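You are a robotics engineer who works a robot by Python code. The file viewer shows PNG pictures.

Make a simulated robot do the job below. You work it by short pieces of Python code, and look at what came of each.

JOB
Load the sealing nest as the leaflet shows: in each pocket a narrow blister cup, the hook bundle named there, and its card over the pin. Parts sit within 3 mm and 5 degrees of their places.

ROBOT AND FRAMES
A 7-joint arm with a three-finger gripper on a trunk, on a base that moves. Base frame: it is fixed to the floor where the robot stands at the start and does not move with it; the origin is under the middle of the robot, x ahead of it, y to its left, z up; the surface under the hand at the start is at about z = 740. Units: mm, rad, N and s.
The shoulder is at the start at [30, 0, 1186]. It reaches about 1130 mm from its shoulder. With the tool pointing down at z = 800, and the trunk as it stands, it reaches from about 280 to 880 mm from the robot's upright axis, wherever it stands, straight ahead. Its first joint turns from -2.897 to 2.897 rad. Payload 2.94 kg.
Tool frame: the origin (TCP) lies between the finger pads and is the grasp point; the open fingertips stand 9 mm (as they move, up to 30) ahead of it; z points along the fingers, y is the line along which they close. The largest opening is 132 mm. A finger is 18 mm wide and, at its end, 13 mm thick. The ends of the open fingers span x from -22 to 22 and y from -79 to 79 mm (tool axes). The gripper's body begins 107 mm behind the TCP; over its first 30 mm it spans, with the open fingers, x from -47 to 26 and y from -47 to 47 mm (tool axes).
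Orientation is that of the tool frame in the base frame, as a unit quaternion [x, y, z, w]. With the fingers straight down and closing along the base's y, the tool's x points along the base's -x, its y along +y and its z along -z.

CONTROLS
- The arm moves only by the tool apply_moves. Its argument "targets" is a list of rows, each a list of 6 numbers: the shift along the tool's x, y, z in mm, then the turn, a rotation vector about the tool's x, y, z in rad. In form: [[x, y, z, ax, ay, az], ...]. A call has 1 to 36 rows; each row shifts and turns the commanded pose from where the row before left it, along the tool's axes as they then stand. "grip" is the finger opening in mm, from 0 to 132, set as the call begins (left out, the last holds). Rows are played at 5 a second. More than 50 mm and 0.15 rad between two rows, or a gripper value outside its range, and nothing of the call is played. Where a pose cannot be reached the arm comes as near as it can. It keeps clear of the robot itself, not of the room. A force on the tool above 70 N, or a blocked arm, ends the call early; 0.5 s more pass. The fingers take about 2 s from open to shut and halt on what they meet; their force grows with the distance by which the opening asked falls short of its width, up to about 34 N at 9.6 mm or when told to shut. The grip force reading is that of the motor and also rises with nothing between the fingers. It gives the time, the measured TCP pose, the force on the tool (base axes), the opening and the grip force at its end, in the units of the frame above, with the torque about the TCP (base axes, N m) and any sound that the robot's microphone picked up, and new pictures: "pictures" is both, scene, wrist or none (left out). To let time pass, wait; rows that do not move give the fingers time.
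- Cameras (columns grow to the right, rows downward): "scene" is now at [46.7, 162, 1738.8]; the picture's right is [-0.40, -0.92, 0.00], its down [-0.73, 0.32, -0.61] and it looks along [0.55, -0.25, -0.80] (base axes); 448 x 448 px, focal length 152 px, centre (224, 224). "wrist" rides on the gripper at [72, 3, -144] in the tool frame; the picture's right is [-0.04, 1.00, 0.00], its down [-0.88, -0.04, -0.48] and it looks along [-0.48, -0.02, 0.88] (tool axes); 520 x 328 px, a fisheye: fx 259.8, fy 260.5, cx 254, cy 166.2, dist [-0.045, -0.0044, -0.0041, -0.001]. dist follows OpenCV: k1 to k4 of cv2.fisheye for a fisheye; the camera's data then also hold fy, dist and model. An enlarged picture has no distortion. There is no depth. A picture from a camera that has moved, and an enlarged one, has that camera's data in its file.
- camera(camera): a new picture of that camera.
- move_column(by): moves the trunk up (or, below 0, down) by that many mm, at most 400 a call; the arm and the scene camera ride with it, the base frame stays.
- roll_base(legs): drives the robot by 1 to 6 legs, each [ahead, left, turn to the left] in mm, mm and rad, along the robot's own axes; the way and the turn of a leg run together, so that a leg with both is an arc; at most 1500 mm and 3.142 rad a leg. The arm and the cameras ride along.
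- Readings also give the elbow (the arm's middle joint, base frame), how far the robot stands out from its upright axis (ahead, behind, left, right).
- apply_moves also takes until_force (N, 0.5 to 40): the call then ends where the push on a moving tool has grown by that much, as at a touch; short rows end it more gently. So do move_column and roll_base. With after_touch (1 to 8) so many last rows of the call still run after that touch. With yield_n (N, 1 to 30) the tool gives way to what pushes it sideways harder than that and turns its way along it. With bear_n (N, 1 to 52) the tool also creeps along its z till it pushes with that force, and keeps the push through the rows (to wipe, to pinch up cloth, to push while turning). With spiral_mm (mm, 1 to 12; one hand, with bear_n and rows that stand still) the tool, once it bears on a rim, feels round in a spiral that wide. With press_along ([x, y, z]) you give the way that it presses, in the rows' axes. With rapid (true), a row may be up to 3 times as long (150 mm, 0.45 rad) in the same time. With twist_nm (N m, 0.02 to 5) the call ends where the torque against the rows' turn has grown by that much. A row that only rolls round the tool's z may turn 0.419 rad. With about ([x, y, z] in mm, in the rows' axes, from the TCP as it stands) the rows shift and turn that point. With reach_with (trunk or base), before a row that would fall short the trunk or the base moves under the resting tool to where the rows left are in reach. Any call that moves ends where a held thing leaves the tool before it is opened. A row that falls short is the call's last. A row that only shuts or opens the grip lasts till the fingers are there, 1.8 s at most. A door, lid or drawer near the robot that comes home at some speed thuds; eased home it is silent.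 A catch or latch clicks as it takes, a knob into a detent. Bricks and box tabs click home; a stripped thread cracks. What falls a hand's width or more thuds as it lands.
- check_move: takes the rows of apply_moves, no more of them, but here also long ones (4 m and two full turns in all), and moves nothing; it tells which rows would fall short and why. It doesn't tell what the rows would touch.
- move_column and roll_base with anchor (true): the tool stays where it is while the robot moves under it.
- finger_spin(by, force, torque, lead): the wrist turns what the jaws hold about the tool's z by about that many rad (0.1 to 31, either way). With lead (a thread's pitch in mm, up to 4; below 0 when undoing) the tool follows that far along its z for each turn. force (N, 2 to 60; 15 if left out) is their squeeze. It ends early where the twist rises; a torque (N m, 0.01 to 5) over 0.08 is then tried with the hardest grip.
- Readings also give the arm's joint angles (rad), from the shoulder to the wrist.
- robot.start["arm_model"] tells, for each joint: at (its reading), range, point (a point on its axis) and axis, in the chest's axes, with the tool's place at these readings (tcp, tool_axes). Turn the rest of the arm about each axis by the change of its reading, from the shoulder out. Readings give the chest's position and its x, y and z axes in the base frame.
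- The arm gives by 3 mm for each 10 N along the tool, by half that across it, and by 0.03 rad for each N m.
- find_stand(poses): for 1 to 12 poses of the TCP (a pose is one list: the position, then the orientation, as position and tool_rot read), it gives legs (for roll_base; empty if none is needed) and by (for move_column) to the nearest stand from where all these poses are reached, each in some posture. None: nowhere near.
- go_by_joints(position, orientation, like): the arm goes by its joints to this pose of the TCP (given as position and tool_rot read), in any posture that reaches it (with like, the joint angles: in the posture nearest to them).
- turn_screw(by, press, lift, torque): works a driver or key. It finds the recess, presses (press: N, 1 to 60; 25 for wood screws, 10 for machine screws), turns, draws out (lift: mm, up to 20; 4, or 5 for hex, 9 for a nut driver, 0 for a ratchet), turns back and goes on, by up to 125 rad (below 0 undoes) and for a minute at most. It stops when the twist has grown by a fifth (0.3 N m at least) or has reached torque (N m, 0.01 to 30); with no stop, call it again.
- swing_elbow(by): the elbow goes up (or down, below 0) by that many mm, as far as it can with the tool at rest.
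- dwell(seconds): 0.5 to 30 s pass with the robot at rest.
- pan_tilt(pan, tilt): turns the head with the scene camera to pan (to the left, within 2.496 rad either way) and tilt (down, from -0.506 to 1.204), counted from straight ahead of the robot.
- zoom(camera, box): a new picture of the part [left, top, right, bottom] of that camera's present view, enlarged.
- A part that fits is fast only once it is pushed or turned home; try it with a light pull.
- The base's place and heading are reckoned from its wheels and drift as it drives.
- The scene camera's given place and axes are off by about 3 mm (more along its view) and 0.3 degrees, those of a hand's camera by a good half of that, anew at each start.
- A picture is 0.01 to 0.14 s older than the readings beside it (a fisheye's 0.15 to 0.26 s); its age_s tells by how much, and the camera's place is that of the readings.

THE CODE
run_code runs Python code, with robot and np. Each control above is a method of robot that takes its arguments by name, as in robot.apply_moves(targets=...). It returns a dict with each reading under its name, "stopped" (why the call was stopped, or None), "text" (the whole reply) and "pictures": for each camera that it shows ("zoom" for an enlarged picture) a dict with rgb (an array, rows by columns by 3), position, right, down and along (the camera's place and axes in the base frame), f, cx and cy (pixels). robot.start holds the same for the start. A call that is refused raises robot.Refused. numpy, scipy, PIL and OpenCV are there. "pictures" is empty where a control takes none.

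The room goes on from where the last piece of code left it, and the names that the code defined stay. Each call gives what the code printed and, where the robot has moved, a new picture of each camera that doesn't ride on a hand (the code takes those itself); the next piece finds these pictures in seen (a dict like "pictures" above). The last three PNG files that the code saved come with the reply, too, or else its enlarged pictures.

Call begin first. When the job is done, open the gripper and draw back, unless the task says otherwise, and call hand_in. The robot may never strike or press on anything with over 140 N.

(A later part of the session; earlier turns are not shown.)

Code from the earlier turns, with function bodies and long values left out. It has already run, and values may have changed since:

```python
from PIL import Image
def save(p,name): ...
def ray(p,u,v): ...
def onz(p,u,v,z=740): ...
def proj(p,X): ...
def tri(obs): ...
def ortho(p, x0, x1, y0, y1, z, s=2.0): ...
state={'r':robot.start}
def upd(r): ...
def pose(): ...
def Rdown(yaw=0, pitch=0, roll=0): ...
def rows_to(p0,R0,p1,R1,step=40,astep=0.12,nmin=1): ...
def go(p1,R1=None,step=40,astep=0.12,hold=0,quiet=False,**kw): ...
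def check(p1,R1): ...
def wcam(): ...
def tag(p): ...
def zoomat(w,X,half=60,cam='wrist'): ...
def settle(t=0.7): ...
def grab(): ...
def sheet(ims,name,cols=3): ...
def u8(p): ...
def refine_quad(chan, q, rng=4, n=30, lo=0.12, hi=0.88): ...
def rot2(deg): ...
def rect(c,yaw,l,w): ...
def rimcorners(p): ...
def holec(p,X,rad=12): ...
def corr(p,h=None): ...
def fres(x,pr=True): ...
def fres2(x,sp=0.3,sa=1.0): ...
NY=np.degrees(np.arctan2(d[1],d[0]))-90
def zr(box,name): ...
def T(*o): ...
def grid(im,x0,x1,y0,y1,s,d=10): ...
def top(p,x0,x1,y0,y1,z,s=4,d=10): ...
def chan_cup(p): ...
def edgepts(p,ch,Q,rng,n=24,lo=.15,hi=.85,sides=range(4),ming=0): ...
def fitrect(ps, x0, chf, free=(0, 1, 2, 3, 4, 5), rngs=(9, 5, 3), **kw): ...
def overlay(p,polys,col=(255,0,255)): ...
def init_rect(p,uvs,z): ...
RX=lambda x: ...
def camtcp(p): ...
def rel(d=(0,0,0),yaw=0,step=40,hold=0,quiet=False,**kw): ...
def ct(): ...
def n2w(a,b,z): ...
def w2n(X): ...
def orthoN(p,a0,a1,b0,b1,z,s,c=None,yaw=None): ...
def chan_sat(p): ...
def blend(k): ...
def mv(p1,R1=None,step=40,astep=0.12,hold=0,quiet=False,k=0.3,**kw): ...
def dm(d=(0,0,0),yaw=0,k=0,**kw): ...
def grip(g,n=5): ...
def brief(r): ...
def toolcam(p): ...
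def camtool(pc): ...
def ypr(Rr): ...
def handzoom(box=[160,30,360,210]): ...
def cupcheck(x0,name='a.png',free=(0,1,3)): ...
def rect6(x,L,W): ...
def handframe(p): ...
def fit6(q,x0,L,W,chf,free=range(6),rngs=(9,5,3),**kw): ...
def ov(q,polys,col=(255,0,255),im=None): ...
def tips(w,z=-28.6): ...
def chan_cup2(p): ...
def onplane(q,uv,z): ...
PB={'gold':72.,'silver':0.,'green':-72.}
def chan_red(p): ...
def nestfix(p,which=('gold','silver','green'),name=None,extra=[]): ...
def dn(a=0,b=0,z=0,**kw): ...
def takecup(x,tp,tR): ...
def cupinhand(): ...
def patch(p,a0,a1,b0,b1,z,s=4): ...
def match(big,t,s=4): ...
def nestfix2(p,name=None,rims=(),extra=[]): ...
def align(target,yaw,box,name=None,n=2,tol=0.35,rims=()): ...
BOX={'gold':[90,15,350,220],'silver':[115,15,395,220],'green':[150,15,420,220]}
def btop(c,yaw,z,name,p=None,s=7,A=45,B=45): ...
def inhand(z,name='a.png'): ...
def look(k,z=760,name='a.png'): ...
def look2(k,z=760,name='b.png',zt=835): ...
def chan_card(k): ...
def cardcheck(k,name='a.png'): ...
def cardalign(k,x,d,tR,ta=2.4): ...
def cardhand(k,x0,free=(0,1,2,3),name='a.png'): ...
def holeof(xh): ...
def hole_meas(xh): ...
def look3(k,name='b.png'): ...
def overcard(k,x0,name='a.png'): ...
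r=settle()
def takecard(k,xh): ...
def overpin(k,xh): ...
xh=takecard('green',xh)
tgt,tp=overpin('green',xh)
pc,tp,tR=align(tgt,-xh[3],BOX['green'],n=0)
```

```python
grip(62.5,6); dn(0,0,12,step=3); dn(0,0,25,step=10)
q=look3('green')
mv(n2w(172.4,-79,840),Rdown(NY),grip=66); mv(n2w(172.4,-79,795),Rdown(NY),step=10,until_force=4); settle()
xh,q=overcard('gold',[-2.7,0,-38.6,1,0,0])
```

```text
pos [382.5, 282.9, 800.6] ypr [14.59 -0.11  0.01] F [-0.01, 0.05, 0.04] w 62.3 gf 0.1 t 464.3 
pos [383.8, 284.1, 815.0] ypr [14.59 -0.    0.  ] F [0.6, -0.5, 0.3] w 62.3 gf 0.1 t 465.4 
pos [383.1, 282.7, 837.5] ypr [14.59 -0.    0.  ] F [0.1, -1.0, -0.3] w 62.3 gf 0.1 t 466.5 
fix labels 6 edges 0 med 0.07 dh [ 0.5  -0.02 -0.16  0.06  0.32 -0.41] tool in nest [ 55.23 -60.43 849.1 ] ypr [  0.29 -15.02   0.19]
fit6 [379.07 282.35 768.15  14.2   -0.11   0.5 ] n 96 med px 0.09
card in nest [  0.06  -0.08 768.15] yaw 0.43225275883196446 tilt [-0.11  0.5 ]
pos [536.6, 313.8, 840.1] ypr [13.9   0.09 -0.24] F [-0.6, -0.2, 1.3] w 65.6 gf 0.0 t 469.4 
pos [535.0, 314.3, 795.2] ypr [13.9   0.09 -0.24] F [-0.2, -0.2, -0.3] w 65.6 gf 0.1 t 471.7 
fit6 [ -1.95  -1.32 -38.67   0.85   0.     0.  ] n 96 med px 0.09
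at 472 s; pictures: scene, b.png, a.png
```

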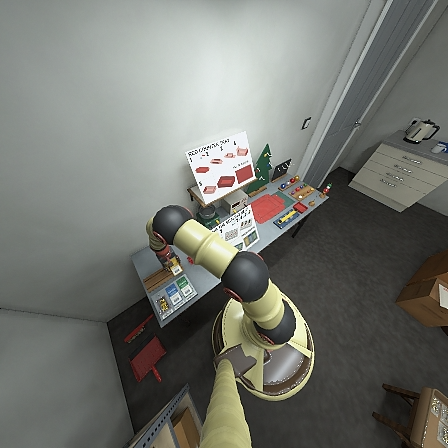

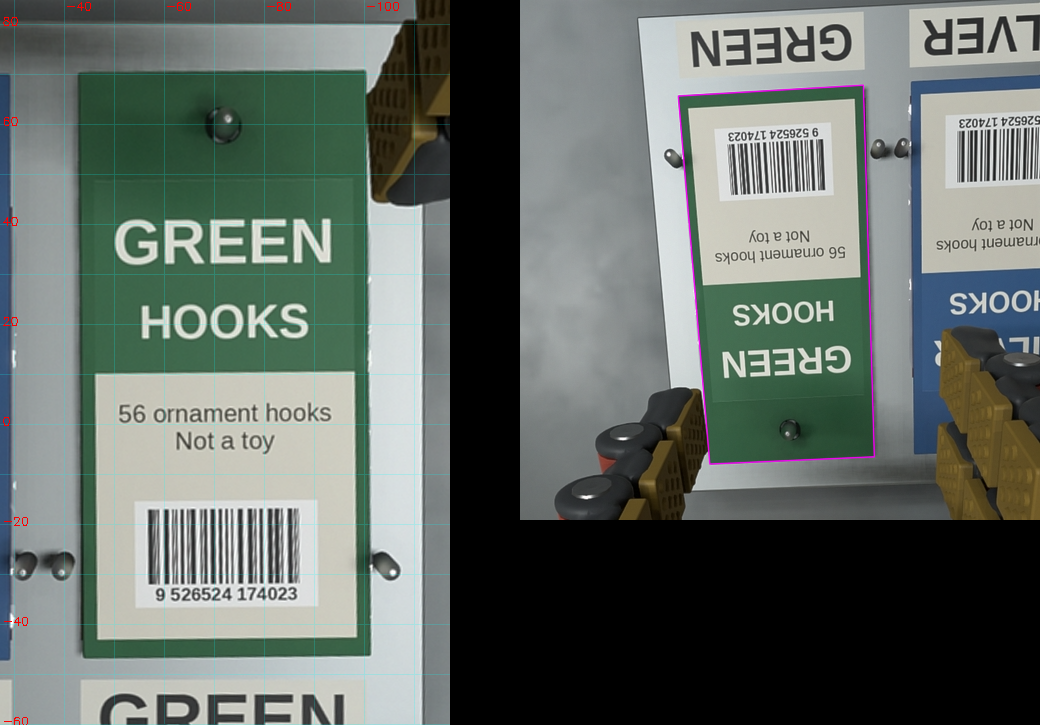

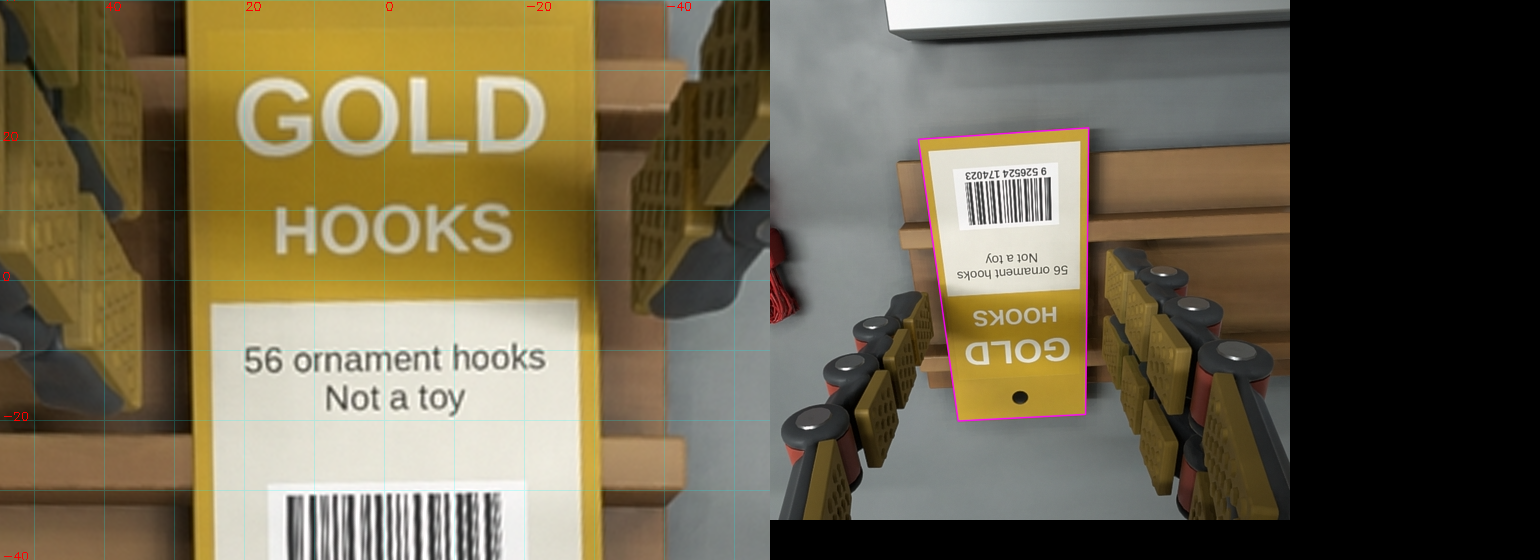

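```python
dn(0.85,-1.3,-6,step=3,until_force=3); settle()
xh,q=overcard('gold',xh+[-0.85,1.3,6,0,0,0])
dn(xh[0]+2.8,xh[1],0,quiet=True); dm([0,0,xh[2]+25.9],step=1.2,until_force=3); r=settle(); brief(r)
xh,q=overcard('gold',[-2.8,0,-26,xh[3],0,0])
```

```text
pos [537.0, 312.2, 788.6] ypr [13.9   0.09 -0.24] F [-0.8, -0.6, 0.4] w 65.6 gf 0.0 t 473.4 
fit6 [ -2.46   0.1  -33.01   0.84   0.     0.  ] n 96 med px 0.07
pos [536.2, 313.2, 781.8] ypr [13.9   0.09 -0.24] F [0.5, 0.9, -0.4] w 65.6 gf 0.0 t 476.2 
pos [536.5, 313.1, 781.7] ypr [13.9   0.09 -0.24] F [0.07, -0.15, 0.1] w 65.6 gf 0.0 t 476.9 
fit6 [ -3.02  -0.21 -25.67   0.84   0.     0.  ] n 96 med px 0.08
at 477 s; pictures: scene, a.png
```

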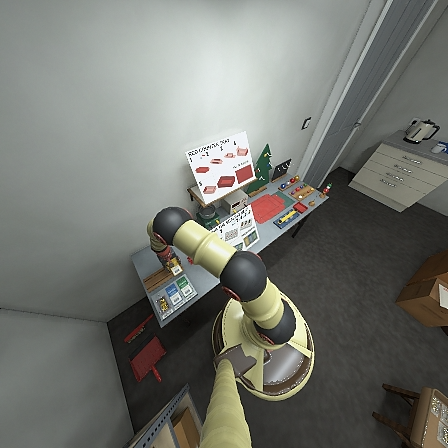

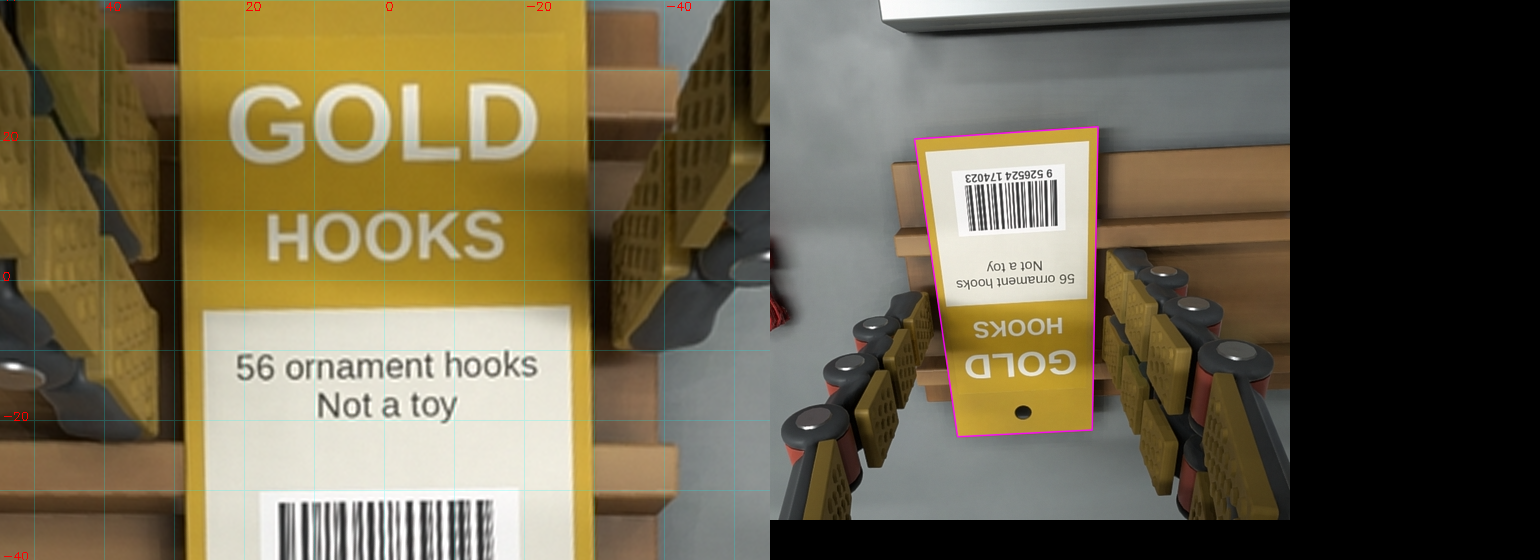

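```python
xh=takecard('gold',xh)
tgt,tp=overpin('gold',xh)
```

```text
pos [536.7, 313.4, 781.9] ypr [13.9   0.09 -0.24] F [-0.04, -0.19, -0.05] w 58.1 gf 6.5 t 479.1 
pos [536.6, 313.4, 781.9] ypr [13.9   0.09 -0.24] F [0.03, 0.15, -0.13] w 58.1 gf 6.8 t 479.8 
pos [537.1, 313.9, 794.3] ypr [13.9   0.09 -0.24] F [-1.2, -0.4, 0.4] w 58.1 gf 6.4 t 481.0 
pos [536.7, 314.2, 794.2] ypr [13.9   0.09 -0.24] F [-0.33, 0.03, -0.08] w 58.1 gf 6.8 t 481.7 
fit6 [ -2.99  -0.18 -25.6    0.37  -0.03   0.28] n 92 med px 0.05
pos [346.9, 424.3, 836.8] ypr [13.44  0.09 -0.24] F [0.1, 0.6, 0.7] w 58.1 gf 6.2 t 485.2 
pos [348.7, 424.3, 810.0] ypr [13.44  0.03  0.23] F [0.3, 0.0, -0.1] w 58.1 gf 6.3 t 486.7 
fix labels 4 edges 0 med 0.07 dh [-0.02 -0.81 -0.79  0.34 -0.06 -0.09] tool in nest [ 15.07  72.11 810.01] ypr [-0.36  0.01  0.22]
pos [349.0, 424.2, 806.5] ypr [13.44  0.03  0.23] F [-0.4, -0.1, -0.4] w 58.1 gf 6.0 t 488.3 
fix labels 4 edges 0 med 0.08 dh [-0.34  0.6  -0.97 -0.05 -0.29 -0.23] tool in nest [ 15.19  72.44 806.76] ypr [-0.35 -0.05  0.25]
fit6 [ -2.97  -0.16 -26.08   0.36  -0.47   0.23] n 93 med px 0.11
at 489 s; pictures: scene, c.png, a.png, b.png
```

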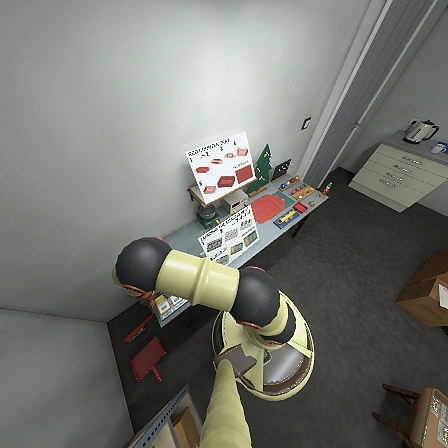

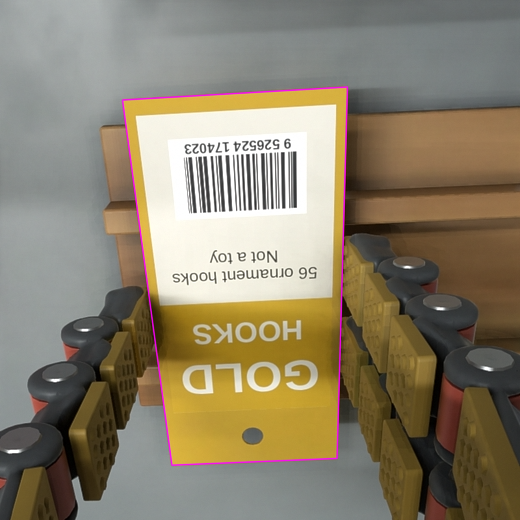

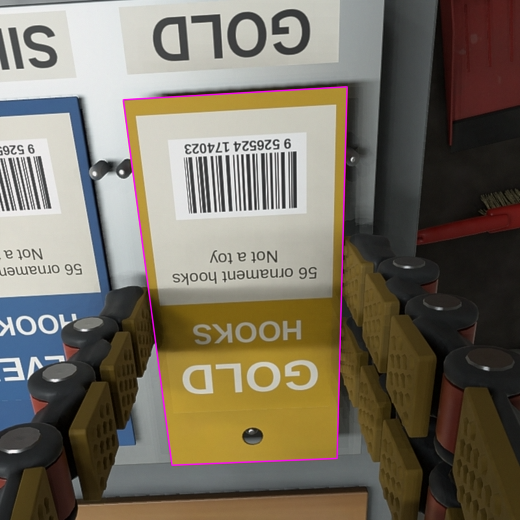

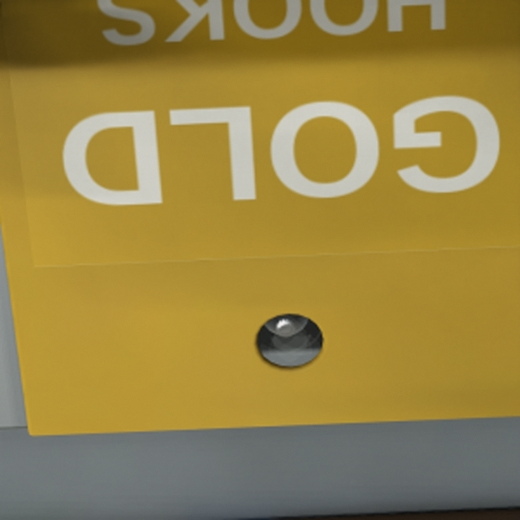

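```python
dn(-0.1,-0.4,0,quiet=True); dn(0,0,800.4-tp[2],step=1,until_force=3)
pc,tp,tR=align(tgt,-xh[3],BOX['gold'],n=0); brief(state['r'])
x2=cardhand('gold',xh,free=range(6),name='a.png'); save(handzoom([230,160,280,210]),'b.png')
```

```text
pos [348.6, 423.0, 799.0] ypr [13.44  0.03  0.23] F [-0.2, 0.2, -0.1] w 58.1 gf 6.4 t 491.2 
fix labels 4 edges 0 med 0.07 dh [-0.21 -0.52 -0.29  0.21 -0.13 -0.01] tool in nest [ 14.91  71.72 800.06] ypr [-0.34  0.05  0.19]
pos [348.6, 423.0, 799.0] ypr [13.44  0.03  0.23] F [-0.12, -0.12, -0.2] w 58.1 gf 6.0 t 491.9 
fit6 [ -2.92  -0.15 -26.11   0.35  -0.43   0.24] n 93 med px 0.09
at 492 s; pictures: scene, a.png, b.png
```

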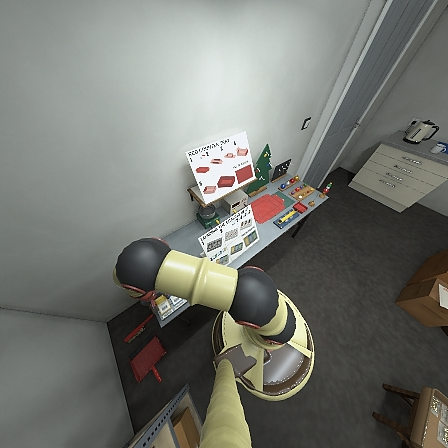

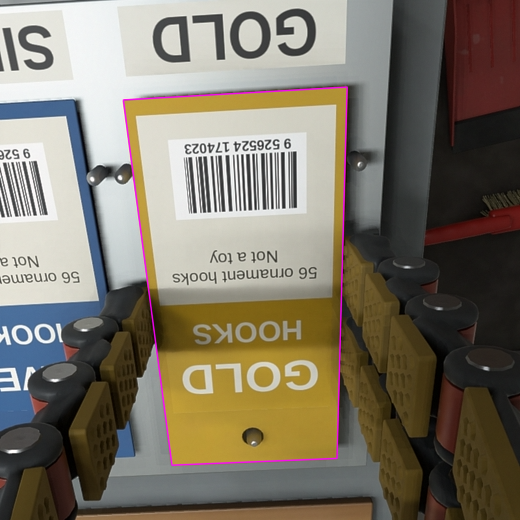

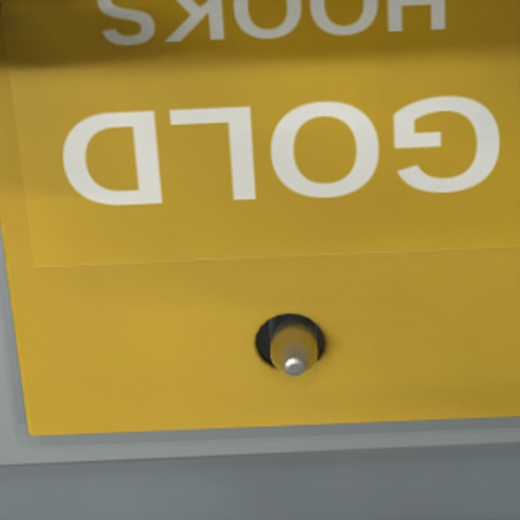

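```python
dn(0,0.2,0.3,quiet=True); grip(62.5,6); dn(0,0,12,step=3); dn(0,0,30,step=10)
mv(n2w(60,0,900),Rdown(NY,-15),grip=132,hold=4); settle()
w=tag(wcam()); p=zoomat(w,n2w(0,0,766),110); pc,tp,tR=nestfix2(p)
for k,b in PB.items():
    h=zoomat(w,n2w(12,b,768),68); q=dict(h)
    for kk in('position','right','down','along'): q[kk]=pc[kk]
    x=fit6(q,np.r_[n2w(12,b,768.5),NY,0,0],117.7,57.8,chan_card(k),rngs=(8,3,2),ming=3,lo=.05,hi=.95)
    print(k,'card in nest',w2n(x[:3])-[12,b,0],'yaw',x[3]-NY,'tilt',x[4:])
Image.fromarray(orthoN(pc,-85,90,-120,120,768.5,4)).save('a.png')
mv([440,350,1000],Rdown(NY)); settle(2); save(wcam(),'b.png')
r=robot.zoom(camera='scene',box=[120,170,340,330]); save(r['pictures']['zoom'],'c.png')
```

```text
pos [348.6, 423.5, 799.4] ypr [13.44  0.01  0.11] F [0.01, 0.0, 0.03] w 62.6 gf 0.0 t 494.0 
pos [348.0, 424.0, 812.5] ypr [13.44 -0.1   0.13] F [-0.7, 0.3, 0.6] w 62.6 gf 0.1 t 495.3 
pos [347.4, 422.0, 843.1] ypr [13.44  0.03  0.23] F [-1.0, -0.3, 0.0] w 62.6 gf 0.2 t 496.2 
pos [408.7, 363.8, 900.5] ypr [ 13.8  -15.15   0.1 ] F [-0.02, -0.38, 0.57] w 131.2 gf 0.0 t 498.1 
fix labels 6 edges 0 med 0.04 dh [ 0.1   0.23 -0.61  0.04  0.21 -0.5 ] tool in nest [ 60.07  -0.73 900.8 ] ypr [  0.01 -15.21   0.14]
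fit6 [344.78 422.75 768.23  12.97  -0.06   0.02] n 96 med px 0.04
gold card in nest [  0.18   0.44 768.23] yaw -0.8049253065392072 tilt [-0.06  0.02]
fit6 [361.5  352.35 768.62  13.79   0.16   0.28] n 96 med px 0.06
silver card in nest [ -0.34   0.09 768.62] yaw 0.02154689361054629 tilt [0.16 0.28]
fit6 [379.2  282.45 768.23  14.2    0.12   0.37] n 96 med px 0.06
green card in nest [  0.22  -0.01 768.23] yaw 0.4346291585574704 tilt [0.12 0.37]
pos [438.0, 350.5, 1001.0] ypr [13.55  0.04  0.34] F [-0.4, 0.6, -0.1] w 131.5 gf 0.2 t 499.8
at 502 s; pictures: scene, a.png, b.png, c.png
```

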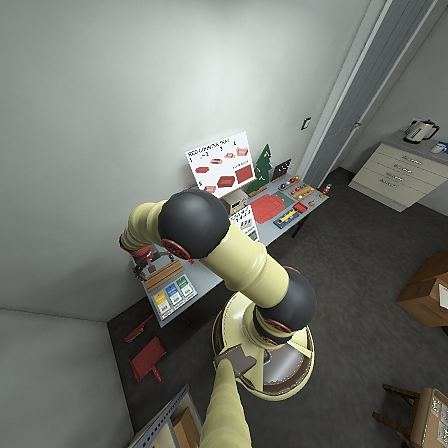

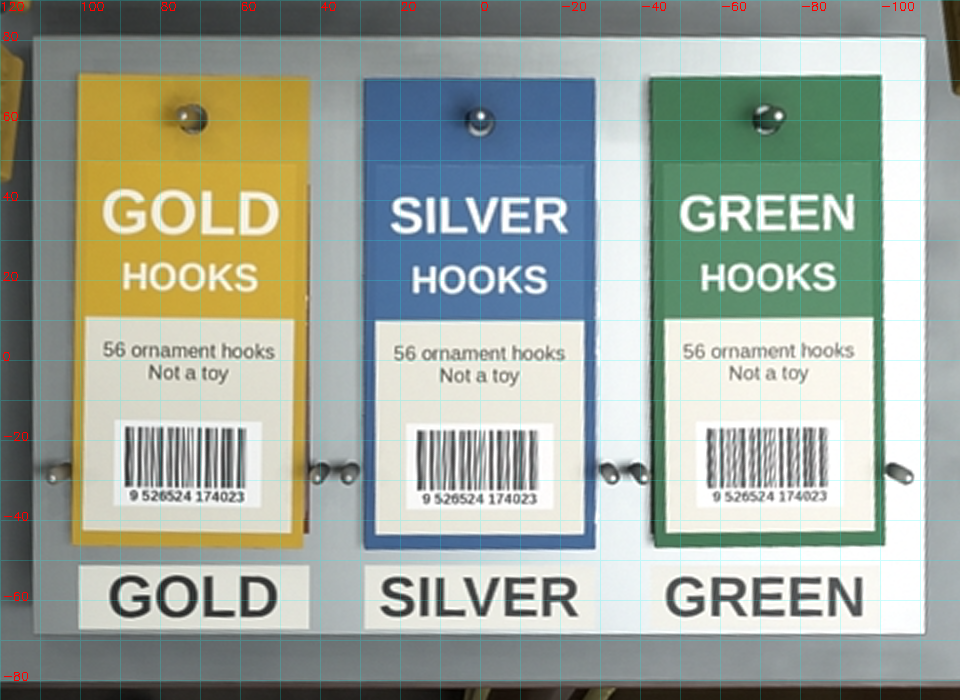

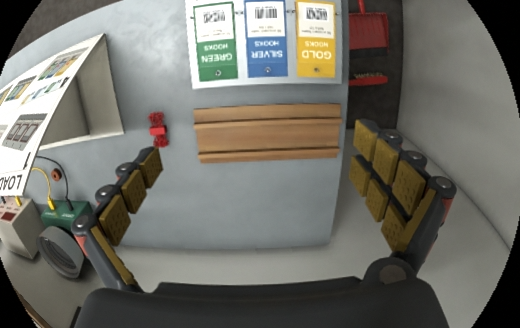

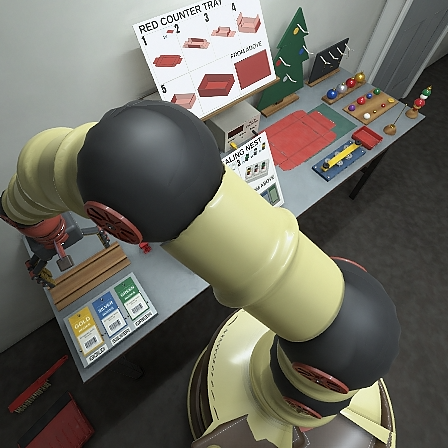

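Request:
hand_in()

```text
Handed in.
```

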